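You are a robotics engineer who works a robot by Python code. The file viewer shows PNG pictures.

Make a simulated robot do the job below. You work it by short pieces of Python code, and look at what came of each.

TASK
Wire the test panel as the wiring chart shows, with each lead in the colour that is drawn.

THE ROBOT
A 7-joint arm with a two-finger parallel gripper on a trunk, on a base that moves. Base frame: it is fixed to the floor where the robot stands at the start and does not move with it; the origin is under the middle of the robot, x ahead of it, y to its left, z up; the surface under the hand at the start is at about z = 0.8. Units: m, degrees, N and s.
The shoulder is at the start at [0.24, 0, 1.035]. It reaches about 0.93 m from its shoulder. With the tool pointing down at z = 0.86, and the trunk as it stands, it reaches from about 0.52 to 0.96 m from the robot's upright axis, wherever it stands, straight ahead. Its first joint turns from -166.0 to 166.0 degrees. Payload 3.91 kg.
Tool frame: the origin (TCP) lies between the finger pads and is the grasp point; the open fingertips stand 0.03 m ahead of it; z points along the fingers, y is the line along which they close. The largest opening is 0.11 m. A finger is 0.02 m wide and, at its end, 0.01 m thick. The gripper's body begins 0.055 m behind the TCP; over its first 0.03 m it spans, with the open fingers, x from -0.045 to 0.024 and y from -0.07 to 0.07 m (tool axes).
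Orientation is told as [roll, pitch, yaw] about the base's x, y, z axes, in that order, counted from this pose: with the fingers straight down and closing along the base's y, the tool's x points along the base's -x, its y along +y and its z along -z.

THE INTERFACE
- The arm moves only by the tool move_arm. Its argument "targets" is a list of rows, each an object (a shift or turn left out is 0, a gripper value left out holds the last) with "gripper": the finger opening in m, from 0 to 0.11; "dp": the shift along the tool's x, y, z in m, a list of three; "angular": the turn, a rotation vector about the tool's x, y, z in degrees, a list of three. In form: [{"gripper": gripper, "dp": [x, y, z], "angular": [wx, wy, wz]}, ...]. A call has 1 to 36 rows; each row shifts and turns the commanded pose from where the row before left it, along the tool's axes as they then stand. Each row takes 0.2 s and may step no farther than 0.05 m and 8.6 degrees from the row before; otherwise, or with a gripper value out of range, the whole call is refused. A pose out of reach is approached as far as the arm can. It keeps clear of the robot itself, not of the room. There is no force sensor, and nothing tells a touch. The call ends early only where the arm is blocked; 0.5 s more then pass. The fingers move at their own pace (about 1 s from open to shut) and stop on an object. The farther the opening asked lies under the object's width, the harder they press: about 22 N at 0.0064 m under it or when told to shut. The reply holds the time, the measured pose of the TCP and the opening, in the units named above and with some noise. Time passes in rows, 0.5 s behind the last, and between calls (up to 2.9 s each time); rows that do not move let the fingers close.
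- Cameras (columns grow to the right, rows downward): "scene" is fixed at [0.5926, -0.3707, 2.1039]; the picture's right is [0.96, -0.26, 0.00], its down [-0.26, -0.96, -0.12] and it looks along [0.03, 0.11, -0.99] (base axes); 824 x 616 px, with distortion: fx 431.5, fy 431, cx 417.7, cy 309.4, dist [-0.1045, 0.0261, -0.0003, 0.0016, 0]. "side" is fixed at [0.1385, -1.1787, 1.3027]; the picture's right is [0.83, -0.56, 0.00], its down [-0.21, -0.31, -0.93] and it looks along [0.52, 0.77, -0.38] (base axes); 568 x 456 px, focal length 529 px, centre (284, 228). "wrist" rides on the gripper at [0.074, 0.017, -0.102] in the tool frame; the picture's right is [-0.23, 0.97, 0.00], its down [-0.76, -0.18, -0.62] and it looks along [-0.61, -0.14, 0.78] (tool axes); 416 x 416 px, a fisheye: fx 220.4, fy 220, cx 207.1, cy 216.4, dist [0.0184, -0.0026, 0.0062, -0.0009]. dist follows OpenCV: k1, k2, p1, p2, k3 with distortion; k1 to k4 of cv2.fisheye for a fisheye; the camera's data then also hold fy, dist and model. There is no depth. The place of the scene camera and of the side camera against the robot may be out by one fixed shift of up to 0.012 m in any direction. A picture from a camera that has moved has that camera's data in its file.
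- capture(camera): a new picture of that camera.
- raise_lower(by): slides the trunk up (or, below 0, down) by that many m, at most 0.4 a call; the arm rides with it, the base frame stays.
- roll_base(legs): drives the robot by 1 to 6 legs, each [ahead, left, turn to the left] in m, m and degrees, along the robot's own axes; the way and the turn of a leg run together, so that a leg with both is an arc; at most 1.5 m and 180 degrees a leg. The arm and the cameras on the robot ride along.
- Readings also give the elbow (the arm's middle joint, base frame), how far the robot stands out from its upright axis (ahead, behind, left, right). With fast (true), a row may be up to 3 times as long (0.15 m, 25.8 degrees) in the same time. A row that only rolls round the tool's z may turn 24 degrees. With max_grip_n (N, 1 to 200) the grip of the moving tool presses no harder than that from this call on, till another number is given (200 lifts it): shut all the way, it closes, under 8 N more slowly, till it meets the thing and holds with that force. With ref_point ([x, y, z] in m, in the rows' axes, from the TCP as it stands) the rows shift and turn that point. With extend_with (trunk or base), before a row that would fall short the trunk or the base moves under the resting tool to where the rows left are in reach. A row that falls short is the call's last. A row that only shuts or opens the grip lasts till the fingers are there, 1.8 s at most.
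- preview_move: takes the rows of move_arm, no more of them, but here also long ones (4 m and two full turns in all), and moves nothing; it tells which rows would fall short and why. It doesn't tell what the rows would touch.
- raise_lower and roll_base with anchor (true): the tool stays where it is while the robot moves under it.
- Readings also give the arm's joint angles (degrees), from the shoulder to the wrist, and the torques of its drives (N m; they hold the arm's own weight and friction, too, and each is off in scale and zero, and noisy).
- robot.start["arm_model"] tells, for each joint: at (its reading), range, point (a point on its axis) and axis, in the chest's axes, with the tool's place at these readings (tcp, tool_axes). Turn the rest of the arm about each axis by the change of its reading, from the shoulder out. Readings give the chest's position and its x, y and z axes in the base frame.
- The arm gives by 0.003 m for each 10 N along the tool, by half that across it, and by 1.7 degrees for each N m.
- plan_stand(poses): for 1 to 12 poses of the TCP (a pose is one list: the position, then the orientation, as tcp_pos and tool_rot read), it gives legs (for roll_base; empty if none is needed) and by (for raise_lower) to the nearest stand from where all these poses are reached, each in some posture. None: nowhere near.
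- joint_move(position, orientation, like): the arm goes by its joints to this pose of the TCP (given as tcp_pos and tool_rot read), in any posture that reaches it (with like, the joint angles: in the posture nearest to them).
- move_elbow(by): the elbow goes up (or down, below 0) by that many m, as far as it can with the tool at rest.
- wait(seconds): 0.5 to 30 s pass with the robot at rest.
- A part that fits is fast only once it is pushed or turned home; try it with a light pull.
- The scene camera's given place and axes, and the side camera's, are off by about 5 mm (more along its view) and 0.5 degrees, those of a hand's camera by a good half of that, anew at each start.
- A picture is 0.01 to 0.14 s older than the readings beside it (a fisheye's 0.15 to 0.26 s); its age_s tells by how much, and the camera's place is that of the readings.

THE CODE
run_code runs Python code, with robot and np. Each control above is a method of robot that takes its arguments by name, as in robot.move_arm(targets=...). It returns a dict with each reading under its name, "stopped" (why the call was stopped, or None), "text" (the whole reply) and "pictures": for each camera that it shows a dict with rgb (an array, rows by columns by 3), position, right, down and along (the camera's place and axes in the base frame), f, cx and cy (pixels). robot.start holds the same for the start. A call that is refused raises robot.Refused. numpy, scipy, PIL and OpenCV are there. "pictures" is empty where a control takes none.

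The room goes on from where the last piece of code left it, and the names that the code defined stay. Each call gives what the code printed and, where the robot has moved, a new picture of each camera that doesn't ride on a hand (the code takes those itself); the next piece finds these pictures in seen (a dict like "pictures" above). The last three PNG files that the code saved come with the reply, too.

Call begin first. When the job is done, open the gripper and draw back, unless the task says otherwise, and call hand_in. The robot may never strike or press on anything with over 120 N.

Request:
begin()

```text
The code runs in /workdir/runs/start0.
clock: 0.0
tcp_pos: [0.5545, -0.0385, 1.0921]
tool_rot: [0.0, 0.0, 0.0]
width: 0.1101
joint angles: [-65.5, 115.5, 57.1, 122.0, 50.5, 100.9, 112.0]
joint torques: [0.29, 11.31, -7.29, -4.86, -0.05, 0.03, 0.0]
elbow: [0.3962, 0.2771, 1.207]
trunk travel left (down, up): [-0.55, 0.132]
robot x, y, heading: [0.0004, -0.0014, 0.1]
stands out: [0.601, 0.34, 0.342, 0.34]
chest position: [0.1401, -0.0004, 1.0357]
chest axes: [[1.0, 0.0, 0.0], [0.0, 1.0, 0.0], [0.0, 0.0, 1.0]]
at 0 s; pictures: scene, side
```

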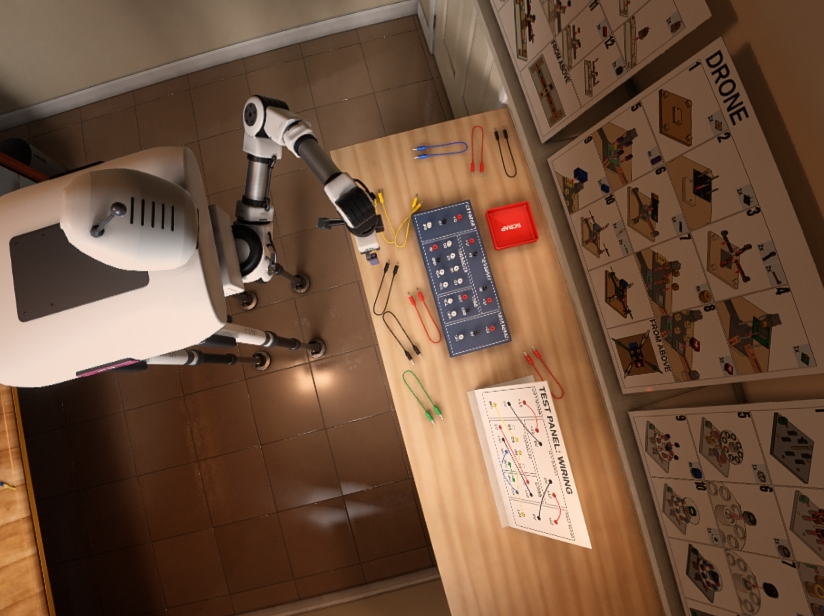

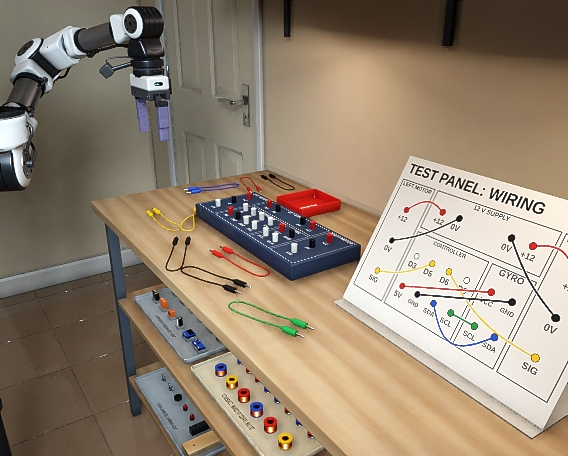

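```python
from PIL import Image
import cv2, time
print(robot.start.keys())
print(robot.start['arm_model'])
p=robot.start['pictures']
for k,v in p.items():
    print(k,{a:b for a,b in v.items() if a!='rgb'})
def crop(rgb,box,s,name):
    im=Image.fromarray(rgb).crop(box); im=im.resize((int(im.width*s),int(im.height*s)),Image.LANCZOS); im.save(name)
crop(p['scene']['rgb'],(340,100,620,440),3.5,'a.png')
crop(p['side']['rgb'],(330,140,568,440),4,'b.png')
r=robot.capture(camera='wrist')
print(r['text'])
w=r['pictures']['wrist']
print({a:b for a,b in w.items() if a!='rgb'})
crop(w['rgb'],(0,0,416,416),2.5,'c.png')
```

```text
dict_keys(['stopped', 'text', 'clock', 'tcp_pos', 'tool_rot', 'width', 'joint angles', 'joint torques', 'elbow', 'trunk travel left (down, up)', 'robot x, y, heading', 'stands out', 'chest position', 'chest axes', 'pictures', 'arm_model'])
{'at': [-65.49, 115.5, 57.05, 121.97, 50.47, 100.89, 111.95], 'range': [[-164.0, 164.0], [-66.0, 124.0], [-147.0, 147.0], [2.0, 147.0], [-164.0, 164.0], [-115.0, 115.0], [-172.0, 172.0]], 'point': [[0.1, 0.0, 0.1], [0.1, 0.0, 0.0], [0.1404, 0.0887, 0.0465], [0.2583, 0.2759, 0.1723], [0.3243, 0.185, 0.2161], [0.4141, -0.038, 0.2622], [0.4141, -0.0379, 0.1922]], 'axis': [[0.0, 0.0, -1.0], [0.9099, -0.4149, 0.0], [0.3745, 0.8213, 0.4305], [0.6447, 0.1031, -0.7574], [0.3671, -0.9109, 0.1885], [0.9275, 0.3738, 0.0001], [-0.0001, 0.0004, -1.0]], 'slides': [False, False, False, False, False, False, False], 'tcp': [0.4141, -0.0379, 0.0572], 'tool_axes': [[-1.0, 0.0001, 0.0001], [0.0001, 1.0, 0.0004], [-0.0001, 0.0004, -1.0]]}
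scene {'position': array([ 0.5926, -0.3707,  2.1039]), 'right': array([ 0.9648, -0.2632,  0.    ]), 'down': array([-0.2614, -0.9582, -0.1164]), 'along': array([ 0.0306,  0.1123, -0.9932]), 'f': 431.5, 'cx': 417.7, 'cy': 309.4, 'fy': 431.0, 'dist': array([-0.1045,  0.0261, -0.0003,  0.0016,  0.    ]), 'model': 'radial', 'age_s': 0.068}
wrist {'position': array([ 0.4801, -0.0209,  1.1937]), 'right': array([2.270e-01, 9.739e-01, 2.000e-04]), 'down': array([ 0.7623, -0.1778,  0.6223]), 'along': array([ 0.6061, -0.1411, -0.7828]), 'f': 220.4, 'cx': 207.1, 'cy': 216.4, 'fy': 220.0, 'dist': array([ 0.0184, -0.0026,  0.0062, -0.0009]), 'model': 'fisheye', 'age_s': 0.174}
side {'position': array([ 0.1385, -1.1787,  1.3027]), 'right': array([ 0.8304, -0.5572,  0.    ]), 'down': array([-0.2102, -0.3133, -0.9261]), 'along': array([ 0.516 ,  0.769 , -0.3773]), 'f': 528.7, 'cx': 284.0, 'cy': 228.0, 'age_s': 0.064}
taken
{'position': array([ 0.4801, -0.0209,  1.1937]), 'right': array([2.270e-01, 9.739e-01, 2.000e-04]), 'down': array([ 0.7623, -0.1778,  0.6223]), 'along': array([ 0.6061, -0.1411, -0.7828]), 'f': 220.4, 'cx': 207.1, 'cy': 216.4, 'fy': 220.0, 'dist': array([ 0.0184, -0.0026,  0.0062, -0.0009]), 'model': 'fisheye', 'age_s': 0.174}
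at 0 s; pictures: a.png, b.png, c.png
```

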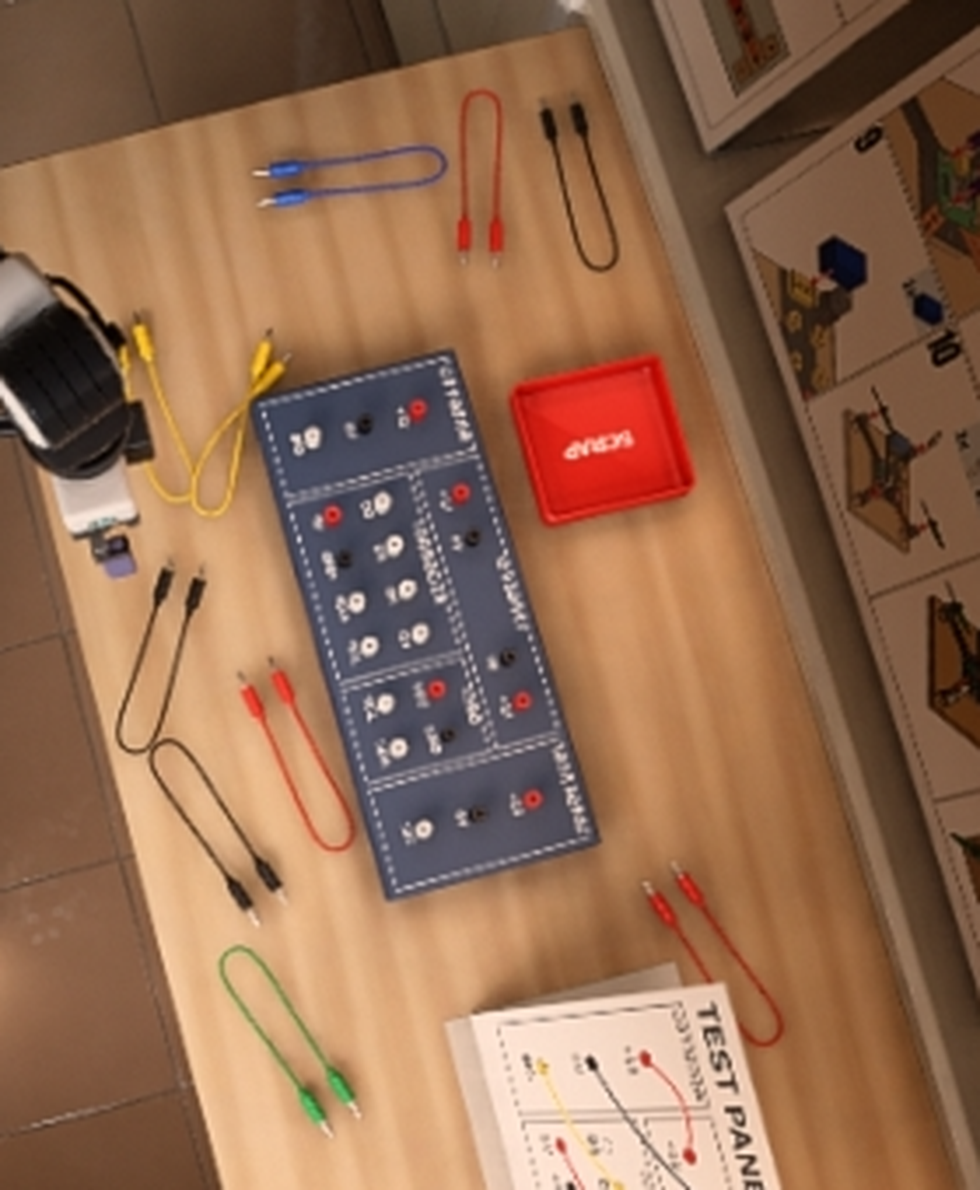

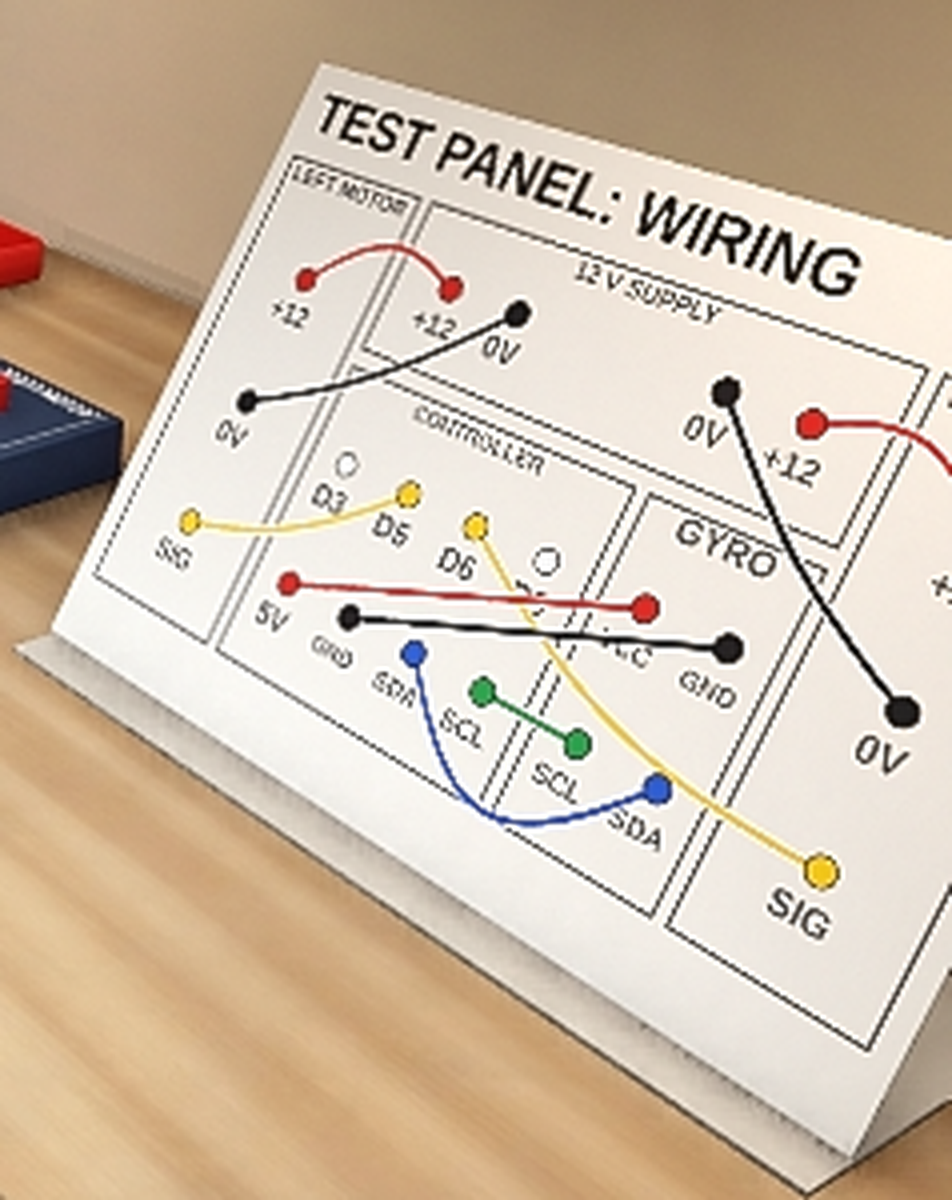

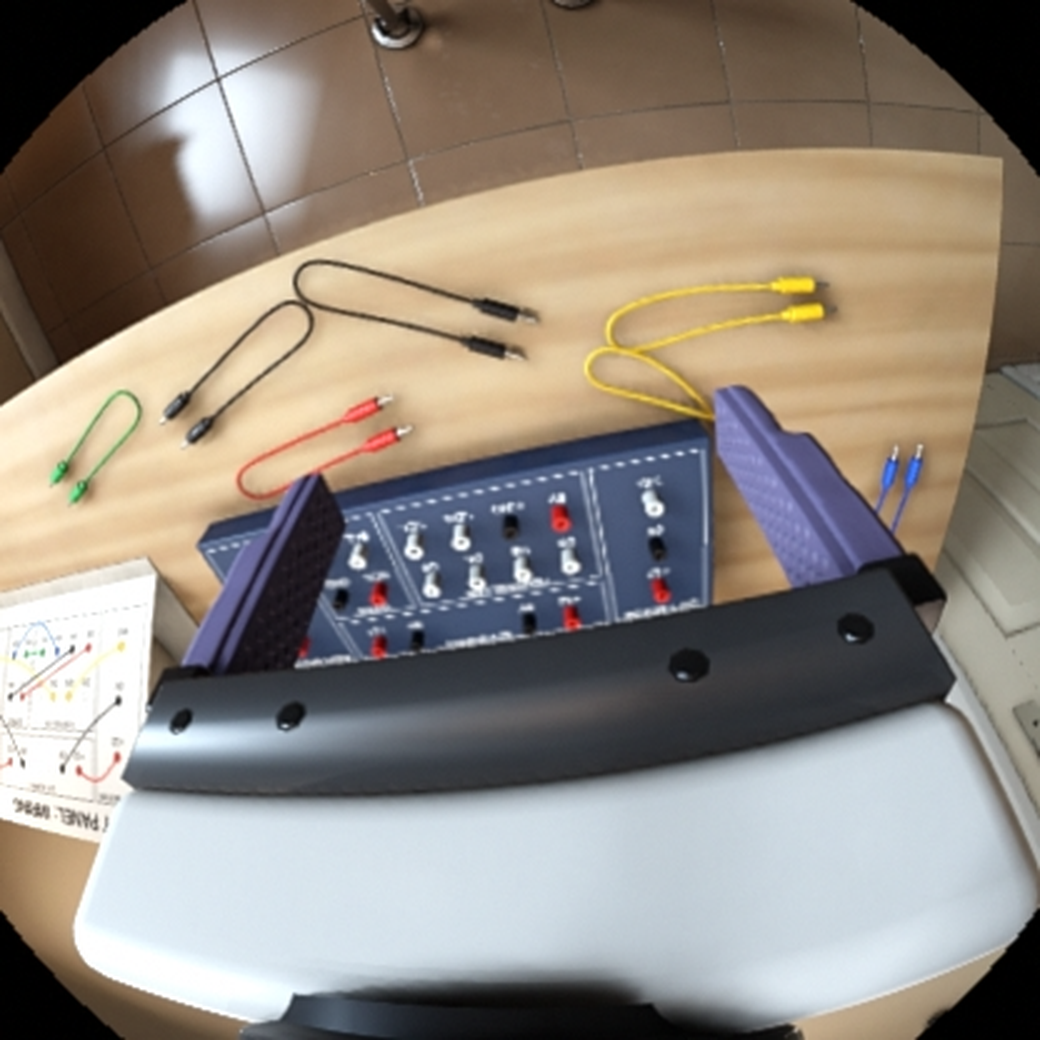

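```python
import os
lib = r'''
import numpy as np, cv2, time
from PIL import Image, ImageDraw
from scipy.spatial.transform import Rotation as Rot
from scipy.optimize import least_squares
np.set_printoptions(precision=4,suppress=True,linewidth=160)
R0=np.diag([-1.,1,-1])
def rpy2R(r): return Rot.from_euler('xyz',r,degrees=True).as_matrix()@R0
def R2rpy(R): return Rot.from_matrix(R@R0).as_euler('xyz',degrees=True)
def unit(v): v=np.array(v,float); return v/np.linalg.norm(v)
def camR(c):
    M=np.array([c['right'],c['down'],c['along']]).T
    u,s,vt=np.linalg.svd(M); return u@vt
def proj(c,P):
    P=np.atleast_2d(np.array(P,float)); Q=(P-c['position'])@camR(c)
    fx=c['f'];fy=c.get('fy',fx); m=c.get('model')
    if m=='fisheye':
        r=np.hypot(Q[:,0],Q[:,1]); th=np.arctan2(r,Q[:,2]); k=c['dist']
        td=th*(1+k[0]*th**2+k[1]*th**4+k[2]*th**6+k[3]*th**8); s=td/np.maximum(r,1e-12)
        x=Q[:,0]*s;y=Q[:,1]*s
    else:
        x=Q[:,0]/Q[:,2];y=Q[:,1]/Q[:,2]
        if m=='radial':
            k1,k2,p1,p2,k3=c['dist']; r2=x*x+y*y; g=1+k1*r2+k2*r2**2+k3*r2**3
            x,y=x*g+2*p1*x*y+p2*(r2+2*x*x), y*g+p1*(r2+2*y*y)+2*p2*x*y
    return np.stack([fx*x+c['cx'],fy*y+c['cy']],1)
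def ray(c,uv):
    uv=np.atleast_2d(np.array(uv,float)); fx=c['f'];fy=c.get('fy',fx); m=c.get('model')
    x=(uv[:,0]-c['cx'])/fx;y=(uv[:,1]-c['cy'])/fy
    if m=='fisheye':
        td=np.hypot(x,y); th=td.copy(); k=c['dist']
        for i in range(15): th=td/(1+k[0]*th**2+k[1]*th**4+k[2]*th**6+k[3]*th**8)
        s=np.sin(th)/np.maximum(td,1e-12); D=np.stack([x*s,y*s,np.cos(th)],1)
    else:
        if m=='radial':
            k1,k2,p1,p2,k3=c['dist']; x0,y0=x.copy(),y.copy()
            for i in range(20):
                r2=x*x+y*y; g=1+k1*r2+k2*r2**2+k3*r2**3
                x,y=(x0-2*p1*x*y-p2*(r2+2*x*x))/g,(y0-p1*(r2+2*y*y)-2*p2*x*y)/g
        D=np.stack([x,y,np.ones_like(x)],1); D/=np.linalg.norm(D,axis=1)[:,None]
    return D@camR(c).T
def onz(c,uv,z):
    D=ray(c,uv); t=(z-c['position'][2])/D[:,2]; return c['position']+D*t[:,None]
def tri(obs):
    A=np.zeros((3,3));b=np.zeros(3)
    for c,uv in obs:
        d=ray(c,uv)[0]; M=np.eye(3)-np.outer(d,d); A+=M; b+=M@c['position']
    P=np.linalg.solve(A,b)
    return P,[np.round(proj(c,P)[0]-uv,1) for c,uv in obs]
def crop(rgb,box,s,name=None):
    im=Image.fromarray(rgb).crop(box); im=im.resize((int(im.width*s),int(im.height*s)),Image.BICUBIC)
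    if name: im.save(name)
    return im
def sample(c,P,shape):
    uv=proj(c,P).astype(np.float32).reshape(shape+(2,))
    return cv2.remap(c['rgb'],uv[...,0],uv[...,1],cv2.INTER_CUBIC)
def ortho(c,x0,x1,y0,y1,z,res=0.001,grid=0.05,name=None):
    # picture up = +x, picture right = -y
    xs=np.arange(x1,x0,-res); ys=np.arange(y1,y0,-res)
    X,Y=np.meshgrid(xs,ys,indexing='ij'); P=np.stack([X.ravel(),Y.ravel(),np.full(X.size,z)],1)
    im=Image.fromarray(sample(c,P,X.shape)); d=ImageDraw.Draw(im,'RGBA')
    if grid:
        for x in np.arange(np.ceil(x0/grid)*grid,x1,grid):
            v=(x1-x)/res; d.line([(0,v),(im.width,v)],fill=(0,255,255,60)); d.text((2,v),'%.3f'%x,fill=(0,255,255,255))
        for y in np.arange(np.ceil(y0/grid)*grid,y1,grid):
            u=(y1-y)/res; d.line([(u,0),(u,im.height)],fill=(0,255,255,60)); d.text((u+2,2),'%.3f'%y,fill=(0,255,255,255))
    if name: im.save(name)
    return im
'''
open('lib1.py','w').write(lib); exec(lib)
S0=p['scene'];D0=p['side'];W0=w
# table corner, panel corners
print(tri([(S0,(331,151)),(D0,(91,202)),(W0,(400.5,63))]))
print(tri([(S0,(451,357)),(D0,(291,265)),(W0,(79,217))]))
print(tri([(S0,(412,214)),(D0,(196,204)),(W0,(285,173))]))
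print(tri([(S0,(511.5,340.5)),(D0,(361,245))]))
print(tri([(S0,(547,381)),(D0,(411,156))]))
ortho(S0,0.4,1.2,-1.0,0.45,0.8,0.001,name='a.png')
# chart rectified
src=np.float32([[482,390],[547,381],[591,548],[507,526]])
M=cv2.getPerspectiveTransform(np.float32([[0,800],[0,0],[1200,0],[1200,800]]),src)
Image.fromarray(cv2.warpPerspective(S0['rgb'],M,(1200,800),flags=cv2.WARP_INVERSE_MAP|cv2.INTER_CUBIC)).save('b.png')
print(os.cpu_count())
```

```text
(array([0.4912, 0.3688, 0.7876]), [array([-2.4, -2.8]), array([ 0.8, -1.7]), array([-6.2,  0. ])])
(array([ 0.6911, -0.3854,  0.8283]), [array([ 0.3, -1.2]), array([ 1.3, -0.3]), array([-1.3, -1.3])])
(array([0.6937, 0.075 , 0.8228]), [array([-0.7, -3. ]), array([ 0.3, -0. ]), array([-4.7, -0.5])])
(array([ 0.8748, -0.3886,  0.828 ]), [array([-0.4, -0.2]), array([ 0.6, -0.1])])
(array([ 0.8813, -0.5033,  1.0525]), [array([-0.4, -0.2]), array([ 0.5, -0.1])])
2
at 0 s; pictures: a.png, b.png
```

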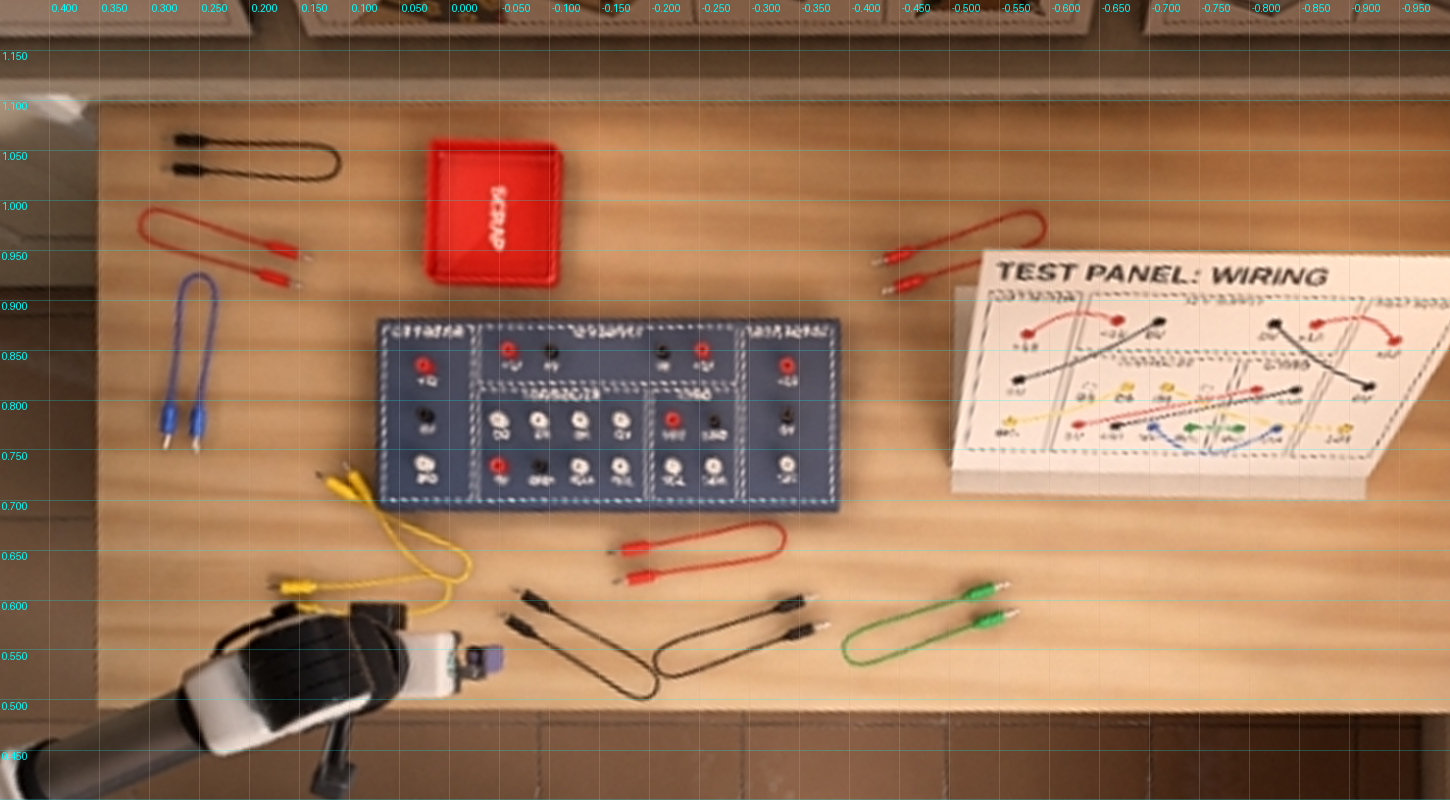

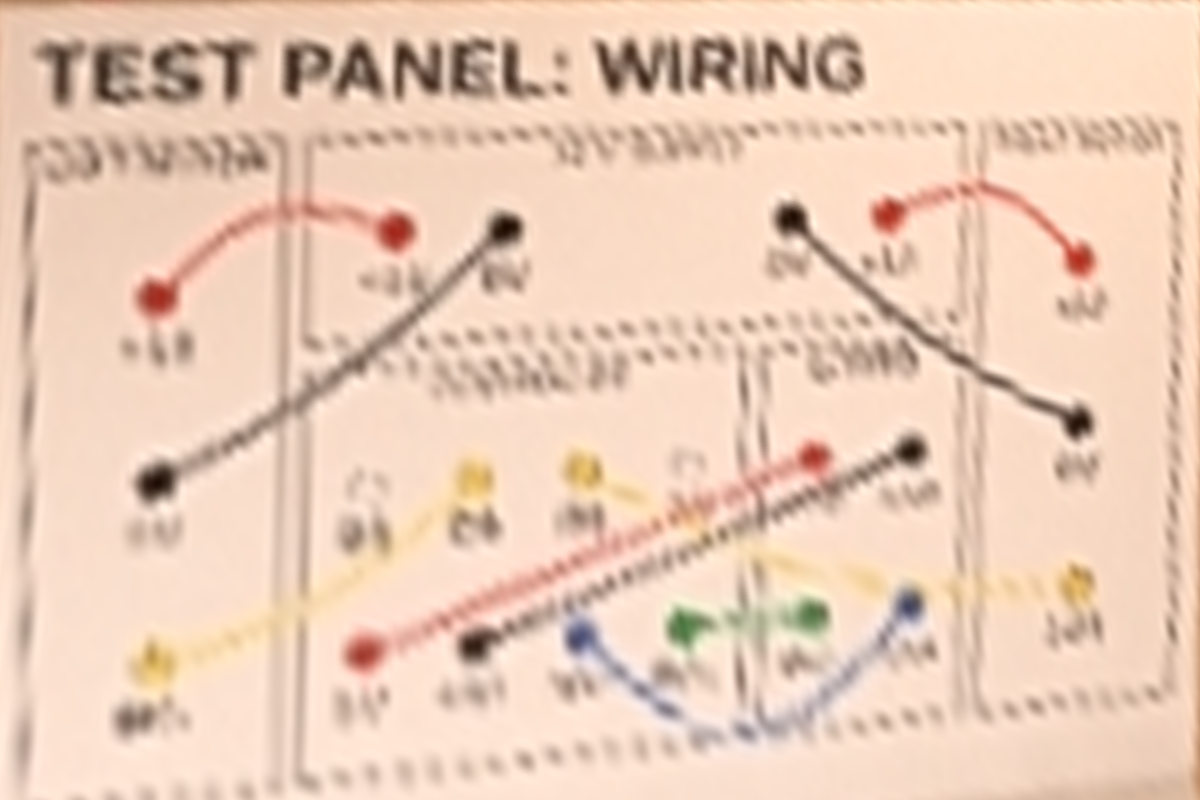

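```python
lib2 = r'''
AM=robot.start['arm_model']; Q0=np.array(AM['at']); QR=np.array(AM['range']); AP=np.array(AM['point']); AA=np.array([unit(a) for a in AM['axis']])
def _rod(a,t):
    K=np.array([[0,-a[2],a[1]],[a[2],0,-a[0]],[-a[1],a[0],0]]); return np.eye(3)+np.sin(t)*K+(1-np.cos(t))*K@K
def fk(q,chest=None):
    R=np.eye(3);t=np.zeros(3);pts=[];axs=[]
    if chest is not None: t=np.array(chest[0],float);R=np.array(chest[1],float)
    for i in range(7):
        pts.append(R@AP[i]+t); axs.append(R@AA[i])
        Ri=_rod(AA[i],np.radians(q[i]-Q0[i])); t=t+R@(AP[i]-Ri@AP[i]); R=R@Ri
    return R@np.array(AM['tcp'])+t, R@np.array(AM['tool_axes']).T, np.array(pts), np.array(axs)
def chest_of(r): return (np.array(r['chest position']),np.array(r['chest axes']).T)
def ik(p,R,q0,chest,it=60,null=0.0):
    q=np.array(q0,float)
    for k in range(it):
        pp,RR,pts,axs=fk(q,chest)
        e=np.r_[p-pp,0.3*Rot.from_matrix(R@RR.T).as_rotvec()]
        if np.linalg.norm(e)<2e-4 and (null==0 or k>it//2): break
        J=np.vstack([np.cross(axs,pp-pts).T,0.3*axs.T])
        Ji=J.T@np.linalg.inv(J@J.T+1e-4*np.eye(6)); dq=Ji@e
        if null and k<it//2:
            mid=QR.mean(1);h=(QR[:,1]-QR[:,0])/2; g=-((q-mid)/h)**5
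            dq+=null*(np.eye(7)-Ji@J)@g
        n=np.abs(dq).max()
        if n>0.3: dq*=0.3/n
        q=np.clip(q+np.degrees(dq),QR[:,0],QR[:,1])
    return q,np.linalg.norm(e)
def margin(q): return np.minimum(q-QR[:,0],QR[:,1]-q)
def ik_all(p,R,chest,n=20,seed=0):
    rs=np.random.RandomState(seed); out=[]
    for i in range(n):
        q,e=ik(p,R,QR[:,0]+rs.rand(7)*(QR[:,1]-QR[:,0]),chest,null=0.5)
        if e<1e-3 and not any(np.abs(q-o).max()<20 for o in out): out.append(q)
    return out
ST={'r':robot.start,'g':0.11}
def upd(r):
    if 'tcp_pos' in r: ST['r']=r
    if r.get('stopped'): print('STOPPED:',r['stopped'])
    return r
def pose(r=None):
    r=r or ST['r']; return np.array(r['tcp_pos'],float),rpy2R(r['tool_rot'])
def rows_between(p0,Ra,p1,Rb,step=0.04,astep=8,g=None):
    rv=Rot.from_matrix(Ra.T@Rb).as_rotvec(); n=int(max(1,np.ceil(np.linalg.norm(p1-p0)/step-1e-6),np.ceil(np.degrees(np.linalg.norm(rv))/astep-1e-6)))
    rows=[]
    for i in range(n):
        Ri=Ra@Rot.from_rotvec(rv*i/n).as_matrix()
        row={'dp':[float(x) for x in Ri.T@(p1-p0)/n],'angular':[float(x) for x in np.degrees(rv)/n]}
        if g is not None: row['gripper']=float(g)
        rows.append(row)
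    return rows
def Rz(a): return Rot.from_euler('z',a,degrees=True).as_matrix()
def Ry(a): return Rot.from_euler('y',a,degrees=True).as_matrix()
def Rx(a): return Rot.from_euler('x',a,degrees=True).as_matrix()
def YT(yaw,tilt): return Rz(yaw)@Ry(tilt)@R0   # tilt>0: hand leans to heading 'yaw', camera on top; tilt<0: hand leans to the camera's side (camera below)
def show():
    r=ST['r']; print('t',r['clock'],'p',np.array(r['tcp_pos']),'rot',r['tool_rot'],'w',r['width'],'q',r['joint angles'],'elb',r['elbow'],'chest',r['chest position'])
'''
open('lib2.py','w').write(lib2); exec(lib2)
ch=chest_of(robot.start)
print(fk(Q0,ch)[:2]); print(fk(Q0,ch)[2]); print(fk(np.zeros(7))[2],fk(np.zeros(7))[3],fk(np.zeros(7))[:2])
print(YT(0,30))
t0=time.time()
for yaw in [0,90,180,-90]:
  for tilt in [-40,0,40]:
    sols=ik_all(np.array([0.78,-0.15,0.88]),YT(yaw,tilt),ch,n=10)
    print(yaw,tilt,[(np.round(q).astype(int).tolist(),round(fk(q,ch)[2][3][2],2)) for q in sols])
print(time.time()-t0)
```

```text
(array([ 0.5542, -0.0383,  1.0929]), array([[-1.    ,  0.0001, -0.0001],
       [ 0.0001,  1.    ,  0.0004],
       [ 0.0001,  0.0004, -1.    ]]))
[[ 0.2401 -0.0004  1.1357]
 [ 0.2401 -0.0004  1.0357]
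 [ 0.2805  0.0883  1.0822]
 [ 0.3984  0.2755  1.208 ]
 [ 0.4644  0.1846  1.2518]
 [ 0.5542 -0.0384  1.2979]
 [ 0.5542 -0.0383  1.2279]]
[[ 0.1     0.      0.1   ]
 [ 0.1     0.      0.    ]
 [ 0.1     0.     -0.108 ]
 [ 0.1353  0.     -0.36  ]
 [ 0.1     0.     -0.4753]
 [ 0.1     0.0001 -0.7201]
 [ 0.1     0.0001 -0.7901]] [[ 0.      0.     -1.    ]
 [-0.     -1.      0.    ]
 [-0.     -0.     -1.    ]
 [-0.0001 -1.     -0.0001]
 [-0.0001  0.0001 -1.    ]
 [-0.0002 -1.     -0.0001]
 [-0.0001  0.0001 -1.    ]] (array([ 0.1   ,  0.    , -0.9251]), array([[-1.    ,  0.0003, -0.0001],
       [ 0.0003,  1.    ,  0.0001],
       [ 0.0001,  0.0001, -1.    ]]))
[[-0.866  0.    -0.5  ]
 [ 0.     1.     0.   ]
 [ 0.5    0.    -0.866]]
0 -40 [([38, 33, -21, 117, 23, -107, -1], np.float64(0.75)), ([78, 82, -85, 117, 59, -67, 42], np.float64(0.99)), ([79, 95, -93, 117, -116, 56, -131], np.float64(1.06)), ([147, -61, -110, 117, -31, -103, -59], np.float64(0.87)), ([-38, 86, 88, 117, -49, -86, -79], np.float64(1.01)), ([74, 61, -70, 117, 50, -85, 29], np.float64(0.87)), ([-106, -63, 108, 117, -129, 83, -149], np.float64(0.88))]
0 0 [([-29, 95, 88, 89, -95, -92, -60], np.float64(1.07)), ([-29, 99, 92, 89, 81, 89, 120], np.float64(1.09)), ([60, 97, -90, 89, -83, 90, -151], np.float64(1.08)), ([60, 95, -88, 89, 95, -92, 29], np.float64(1.07))]
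0 40 []
90 -40 [([66, 89, -89, 77, -51, 84, 99], np.float64(1.03)), ([64, 79, -75, 77, 115, -93, -76], np.float64(0.97)), ([-7, 107, 113, 77, -95, -109, -152], np.float64(1.13))]
90 0 [([-29, 98, 91, 89, 82, 89, 30], np.float64(1.09)), ([60, 99, -92, 89, -81, 88, 119], np.float64(1.09)), ([60, 96, -88, 89, 96, -92, -61], np.float64(1.07)), ([-29, 97, 90, 89, -97, -90, -150], np.float64(1.08))]
90 40 [([-45, 80, 80, 95, 73, 70, 44], np.float64(0.98)), ([47, 107, -106, 95, -102, 102, 134], np.float64(1.13)), ([141, -64, -117, 95, -91, -87, -139], np.float64(0.89)), ([-43, 74, 75, 95, -102, -76, -138], np.float64(0.95))]
180 -40 [([-10, 98, 109, 47, 47, 115, -38], np.float64(1.08))]
180 0 [([-29, 98, 91, 89, 82, 89, -60], np.float64(1.09)), ([60, 98, -91, 89, -82, 89, 29], np.float64(1.09)), ([-29, 95, 88, 89, -95, -92, 120], np.float64(1.07)), ([60, 95, -87, 89, 95, -93, -151], np.float64(1.07))]
180 40 [([79, 84, -86, 117, -120, 65, 43], np.float64(1.0)), ([-39, 90, 90, 117, -51, -83, 99], np.float64(1.04)), ([79, 91, -90, 117, 63, -59, -133], np.float64(1.04))]
-90 -40 [([-45, 93, 93, 95, 57, 58, -130], np.float64(1.05)), ([47, 105, -104, 95, 75, -104, 134], np.float64(1.12)), ([46, 108, -107, 95, -101, 100, -45], np.float64(1.14)), ([-43, 72, 72, 95, -99, -78, 42], np.float64(0.93)), ([141, -64, -117, 95, -91, -87, 41], np.float64(0.89))]
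-90 0 [([-29, 101, 94, 89, 79, 86, -149], np.float64(1.1)), ([60, 99, -92, 89, -81, 89, -61], np.float64(1.09)), ([-29, 96, 88, 89, -96, -92, 30], np.float64(1.07))]
-90 40 [([66, 86, -85, 77, -56, 86, -79], np.float64(1.01)), ([-8, 107, 112, 77, -94, -109, 28], np.float64(1.13))]
4.164595127105713
at 0 s; pictures: none, as the robot has not moved
```

```python
lib3 = r'''
def sync():
    ST['cp'],ST['cR']=pose()
def run_rows(rows,**kw):
    r=None
    for i in range(0,len(rows),36):
        r=upd(robot.move_arm(targets=rows[i:i+36],**kw))
        if r.get('stopped') or 'short' in r['text']:
            print(r['text']); sync(); ST['fail']=True; return r
    ST['fail']=False
    return r
def path(wps,step=0.04,astep=8,g=None,**kw):
    p0,Ra=ST['cp'],ST['cR']; rows=[]
    for w in wps:
        p1=np.array(w[0],float); Rb=Ra if w[1] is None else w[1]
        rows+=rows_between(p0,Ra,p1,Rb,w[2] if len(w)>2 else step,astep,g); p0,Ra=p1,Rb
    ST['cp'],ST['cR']=p0,Ra
    r=run_rows(rows,**kw)
    if ST['fail']: raise RuntimeError('move fell short')
    return r
def go(p,R=None,step=0.04,astep=8,g=None,**kw): return path([(p,R)],step,astep,g,**kw)
def err():
    p,R=pose(); return np.round((p-ST['cp'])*1000,1),np.round(np.degrees(Rot.from_matrix(R@ST['cR'].T).as_rotvec()),2)
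SH=[]
def snap(wait=0.5):
    if wait: upd(robot.wait(seconds=wait))
    r=robot.capture(camera='wrist'); c=dict(r['pictures']['wrist']); c['tp'],c['tR']=pose(); c['cp'],c['cR']=ST['cp'].copy(),ST['cR'].copy(); c['q']=np.array(ST['r']['joint angles']); c['w']=ST['r']['width']; c['chest']=chest_of(ST['r'])
    c['pos0']=c['position'].copy(); c['R0']=camR(c); c['id']=len(SH); SH.append(c); return c
def tile(ims,name,cols=None):
    cols=cols or len(ims); w=max(i.width for i in ims);h=max(i.height for i in ims); rows=(len(ims)+cols-1)//cols
    o=Image.new('RGB',(w*cols,h*rows))
    for k,i in enumerate(ims): o.paste(i,((k%cols)*w,(k//cols)*h))
    o.save(name)
'''
open('lib3.py','w').write(lib3); exec(lib3)
r=upd(robot.raise_lower(by=0.1)); print(r['text']); sync()
r=go([0.78,-0.02,0.98],YT(0,0)); print(r['text']); print(list(r['pictures'].keys())); print(err())
c=snap(); print(err()); crop(c['rgb'],(0,0,416,300),3,'a.png')
```

```text
clock: 1.8
tcp_pos: [0.5539, -0.0367, 1.1914]
tool_rot: [0.0, 0.0, 0.0]
width: 0.1101
joint angles: [-65.6, 115.5, 57.1, 122.0, 50.5, 100.8, 112.0]
joint torques: [0.07, 11.79, -7.41, -5.21, -0.16, 0.09, 0.07]
elbow: [0.399, 0.279, 1.3061]
trunk travel left (down, up): [-0.65, 0.032]
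robot x, y, heading: [0.0004, -0.0014, 0.1]
stands out: [0.602, 0.34, 0.343, 0.34]
chest position: [0.1405, -0.0, 1.1332]
chest axes: [[1.0, 0.0, -0.0002], [0.0, 1.0, 0.0], [0.0002, 0.0, 1.0]]
clock: 3.8
tcp_pos: [0.7807, -0.0192, 0.9801]
tool_rot: [0.1, 0.2, -0.1]
width: 0.1101
joint angles: [-45.1, 99.6, 91.5, 93.8, 80.4, 88.0, 131.7]
joint torques: [-0.42, 18.57, -10.14, -1.34, 0.04, -0.06, -0.02]
elbow: [0.5148, 0.2244, 1.1912]
joints allow a turn about the tool's z of: [40.0, -310.0]
trunk travel left (down, up): [-0.65, 0.032]
robot x, y, heading: [0.0004, -0.0014, 0.1]
stands out: [0.832, 0.34, 0.34, 0.34]
chest position: [0.1401, -0.001, 1.1327]
chest axes: [[1.0, 0.0, 0.0], [0.0, 1.0, 0.0], [0.0, 0.0, 1.0]]
[]
(array([0.7, 0.8, 0.1]), array([ 0.1,  0.2, -0.1]))
(array([0.8, 1. , 0.4]), array([-0.1, -0.1, -0. ]))
at 4 s; pictures: scene, side, a.png
```

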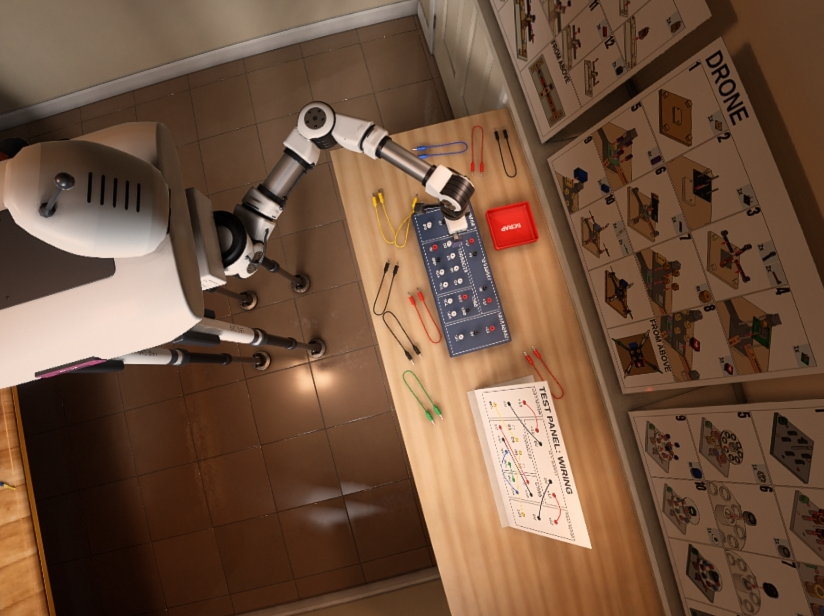

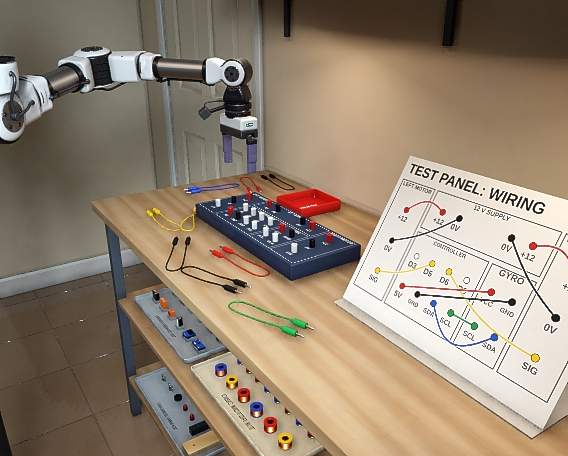

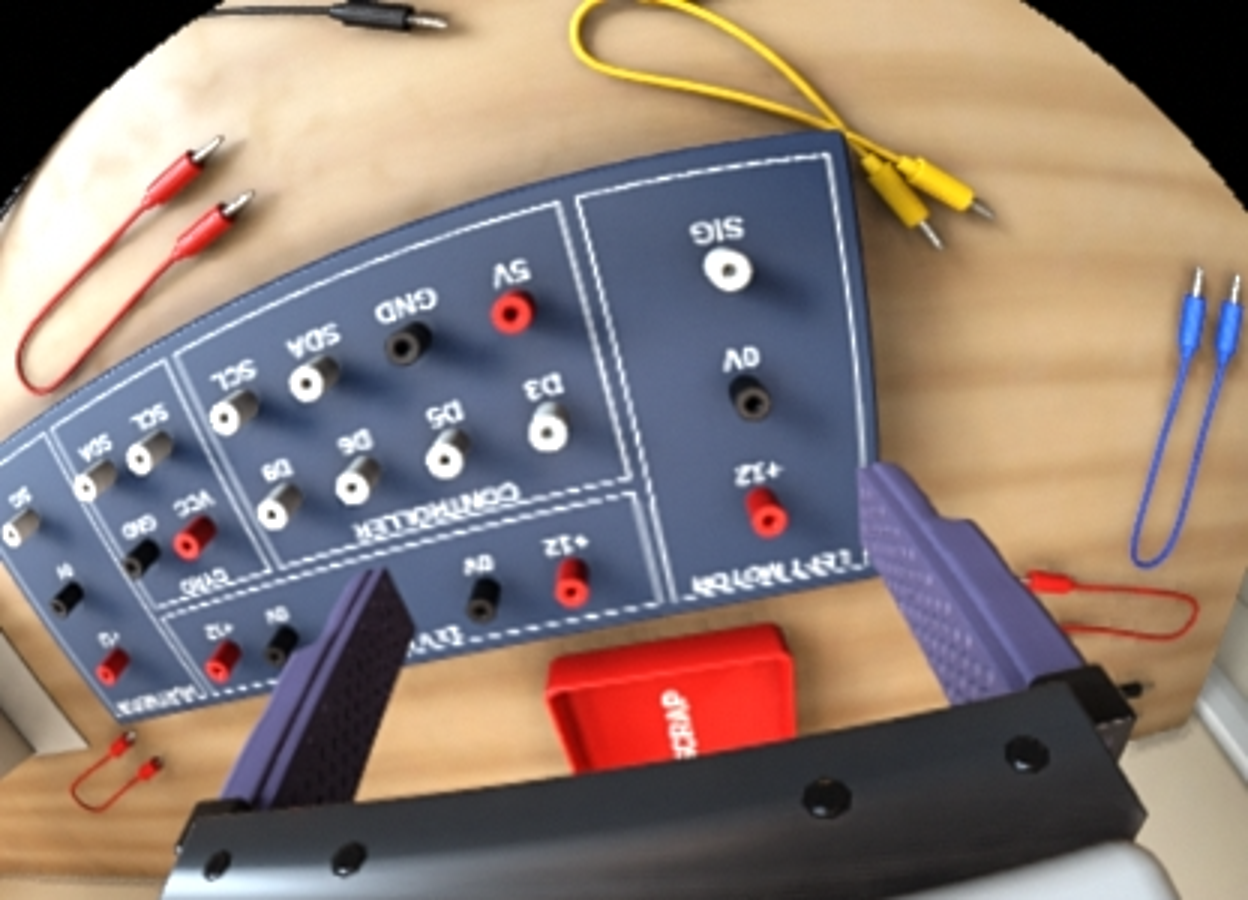

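```python
def goyt(p,yaw,tilt,g=None,step=0.04):
    # interpolate in yaw/tilt so that turns over 180 deg go the asked way
    y0,t0=ST['yt']; p0=ST['cp']; p=np.array(p,float)
    n=int(max(1,np.ceil(np.hypot(yaw-y0,tilt-t0)/8.0),np.ceil(np.linalg.norm(p-p0)/step)))
    wps=[(p0+(p-p0)*k/n,YT(y0+(yaw-y0)*k/n,t0+(tilt-t0)*k/n),0.05) for k in range(1,n+1)]
    ST['yt']=(yaw,tilt)
    return path(wps,astep=8.5,g=g)
ST['yt']=(0,0)
views=[([0.81,-0.06,0.94],0,0),([0.81,-0.25,0.94],0,0),([0.77,-0.16,0.93],0,-20),([0.78,-0.2,0.94],90,0),([0.78,-0.02,0.94],90,0),([0.78,-0.14,0.94],90,25),
       ([0.73,-0.08,0.94],180,0),([0.73,-0.24,0.94],180,0),([0.76,-0.16,0.94],180,30),([0.76,-0.28,0.94],270,0),([0.76,-0.10,0.94],270,0)]
for p_,y_,t_ in views:
    t0=time.time(); goyt(p_,y_,t_); c=snap(); print(c['id'],err(),c['q'],round(time.time()-t0,1))
tile([crop(c['rgb'],(0,0,416,300),1.2) for c in SH[1:]],'a.png',4)
```

```text
1 (array([-1.2, -0.2,  1.5]), array([-0.1, -0.1, -0. ])) [-37.   96.4  94.9  86.4  83.3  85.5 131.1] 1.8
2 (array([-0.9, -0.4, -3.7]), array([-0.1, -0.1, -0. ])) [-12.2  95.2  95.8  72.3  83.3  86.1 120.4] 1.9
3 (array([ 0.4, -1.7,  0.2]), array([-0.09,  0.2 ,  0.07])) [-32.9 100.3  99.5 106.3 102.4  72.6 103.1] 1.8
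4 (array([ 0.2, -0.6,  1.8]), array([ 0.1, -0.2,  0.1])) [-22.2  96.9  95.7  85.7  82.9  84.9  27. ] 2.5
5 (array([ 0.3, -2.3, -0.9]), array([0.1, 0. , 0.1])) [-44.8  96.2  94.6  94.7  84.3  84.9  40.5] 2.1
6 (array([ 1.4, -0.2,  2.5]), array([ 0.2 ,  0.18, -0.08])) [-41.   86.1  87.7  93.6  78.3  73.   39.3] 1.7
7 (array([ 1.1, -0.6,  1.1]), array([ 0.2, -0.3, -0.1])) [-42.4  99.6  96.1 104.5  82.5  81.7 -60.9] 2.2
8 (array([-0.4, -1.2,  3. ]), array([ 0.1, -0.1, -0.2])) [-20.   99.   97.   93.2  81.4  82.5 -72. ] 1.7
9 (array([0.9, 0.1, 0. ]), array([ 0.26, -0.  ,  0.15])) [-34.2 104.9 102.8 114.5 112.9  68.8 -88. ] 1.6
10 (array([ 0.7, -0.6,  0.1]), array([-0.1, -0.1, -0.1])) [ -12.3   95.5   95.    81.6   83.9   85.9 -158.8] 2.3
11 (array([-1. , -0.5,  0.8]), array([ 0.1, -0.2, -0.1])) [ -37.5   96.6   94.2   97.3   84.1   85.  -149.2] 1.9
at 28 s; pictures: scene, side, a.png
```

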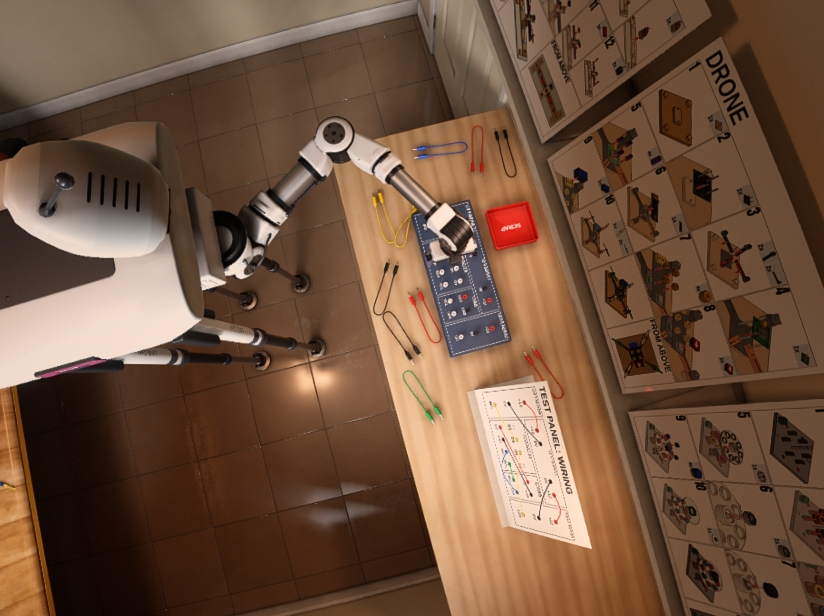

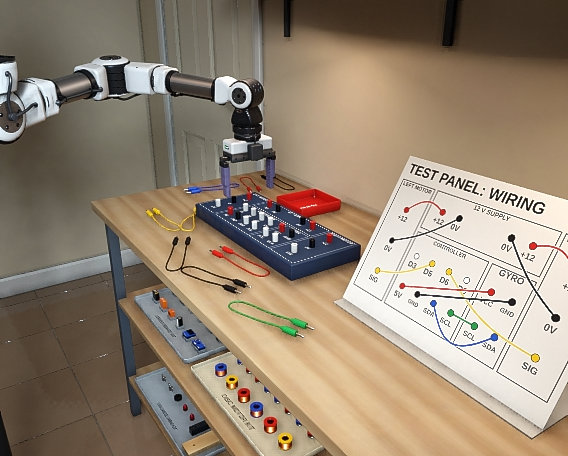

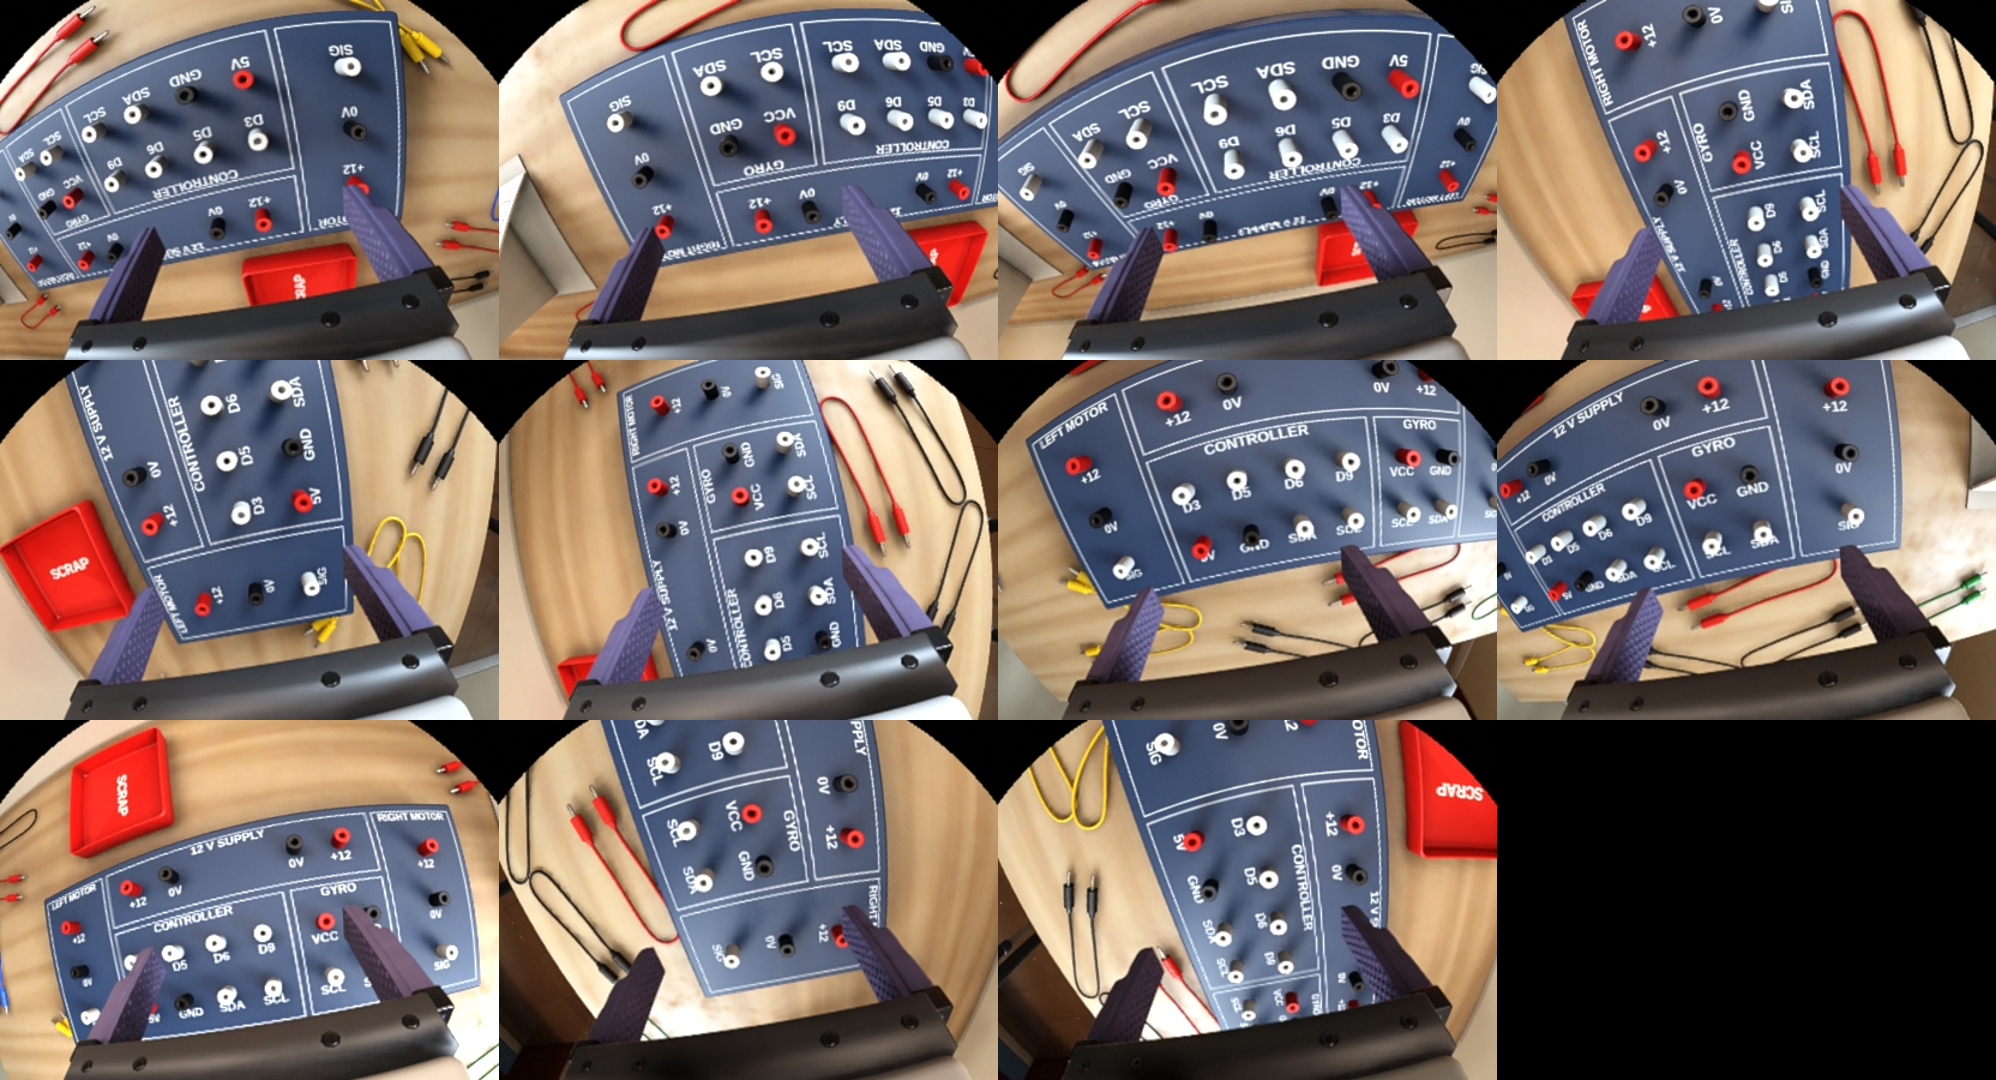

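```python
names=['L12','L0','LSIG','S12L','S0L','S0R','S12R','D3','D5','D6','D9','C5V','CGND','CSDA','CSCL','VCC','GGND','GSCL','GSDA','R12','R0','RSIG']
uv0={'L12':(769,520),'L0':(753,403),'LSIG':(729,270),'S12L':(573,591),'S0L':(481,607),'S0R':(276,654),'S12R':(217,666),'D3':(548,433),'D5':(444,460),'D6':(352,487),'D9':(273,514),'C5V':(511,314),'CGND':(402,348),'CSDA':(305,383),'CSCL':(225,417),'VCC':(187,545),'GGND':(133,564),'GSCL':(140,459),'GSDA':(86,488),'R12':(106,673),'R0':(60,605),'RSIG':(13,535)}
uv0={k:(np.array(v)+0.5)/3-0.5 for k,v in uv0.items()}
a=tri([(SH[0],uv0['D5']),(SH[7],np.array([1237-998,481-360])/1.2),(SH[5],np.array([227,461-360])/1.2),(SH[11],np.array([1269-998,880-720])/1.2)]); print(a)
zt=a[0][2]
SK={k:onz(SH[0],v,zt)[0] for k,v in uv0.items()}
def patch(c,P,h=0.012,res=0.00025):
    n=int(round(h/res)); g=np.arange(-n,n+1)*res; X,Y=np.meshgrid(P[0]-g,P[1]-g,indexing='ij')
    return sample(c,np.stack([X.ravel(),Y.ravel(),np.full(X.size,P[2])],1),X.shape)
ims=[]
for c in SH:
    for k in names: ims.append(Image.fromarray(patch(c,SK[k],0.012,0.0003)))
tile(ims,'a.png',len(names))
for k in names: print(k,SK[k])
```

```text
(array([ 0.7792, -0.0857,  0.859 ]), [array([ 0.4, -0.2]), array([0.1, 0.2]), array([0.4, 0.1]), array([0.7, 0.6])])
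L12 [0.8318 0.0267 0.859 ]
L0 [0.784  0.0269 0.859 ]
LSIG [0.7361 0.0265 0.859 ]
S12L [ 0.8468 -0.0553  0.859 ]
S0L [ 0.8454 -0.0951  0.859 ]
S0R [ 0.8459 -0.2043  0.859 ]
S12R [ 0.8448 -0.2439  0.859 ]
D3 [ 0.7794 -0.046   0.859 ]
D5 [ 0.7793 -0.0862  0.859 ]
D6 [ 0.7791 -0.126   0.859 ]
D9 [ 0.7795 -0.1655  0.859 ]
C5V [ 0.7346 -0.0462  0.859 ]
CGND [ 0.7346 -0.0863  0.859 ]
CSDA [ 0.7343 -0.1266  0.859 ]
CSCL [ 0.7343 -0.1658  0.859 ]
VCC [ 0.7794 -0.2169  0.859 ]
GGND [ 0.7783 -0.2552  0.859 ]
GSCL [ 0.7349 -0.2169  0.859 ]
GSDA [ 0.7351 -0.2569  0.859 ]
R12 [ 0.8314 -0.3279  0.859 ]
R0 [ 0.7835 -0.3262  0.859 ]
RSIG [ 0.7374 -0.328   0.859 ]
at 28 s; pictures: a.png
```

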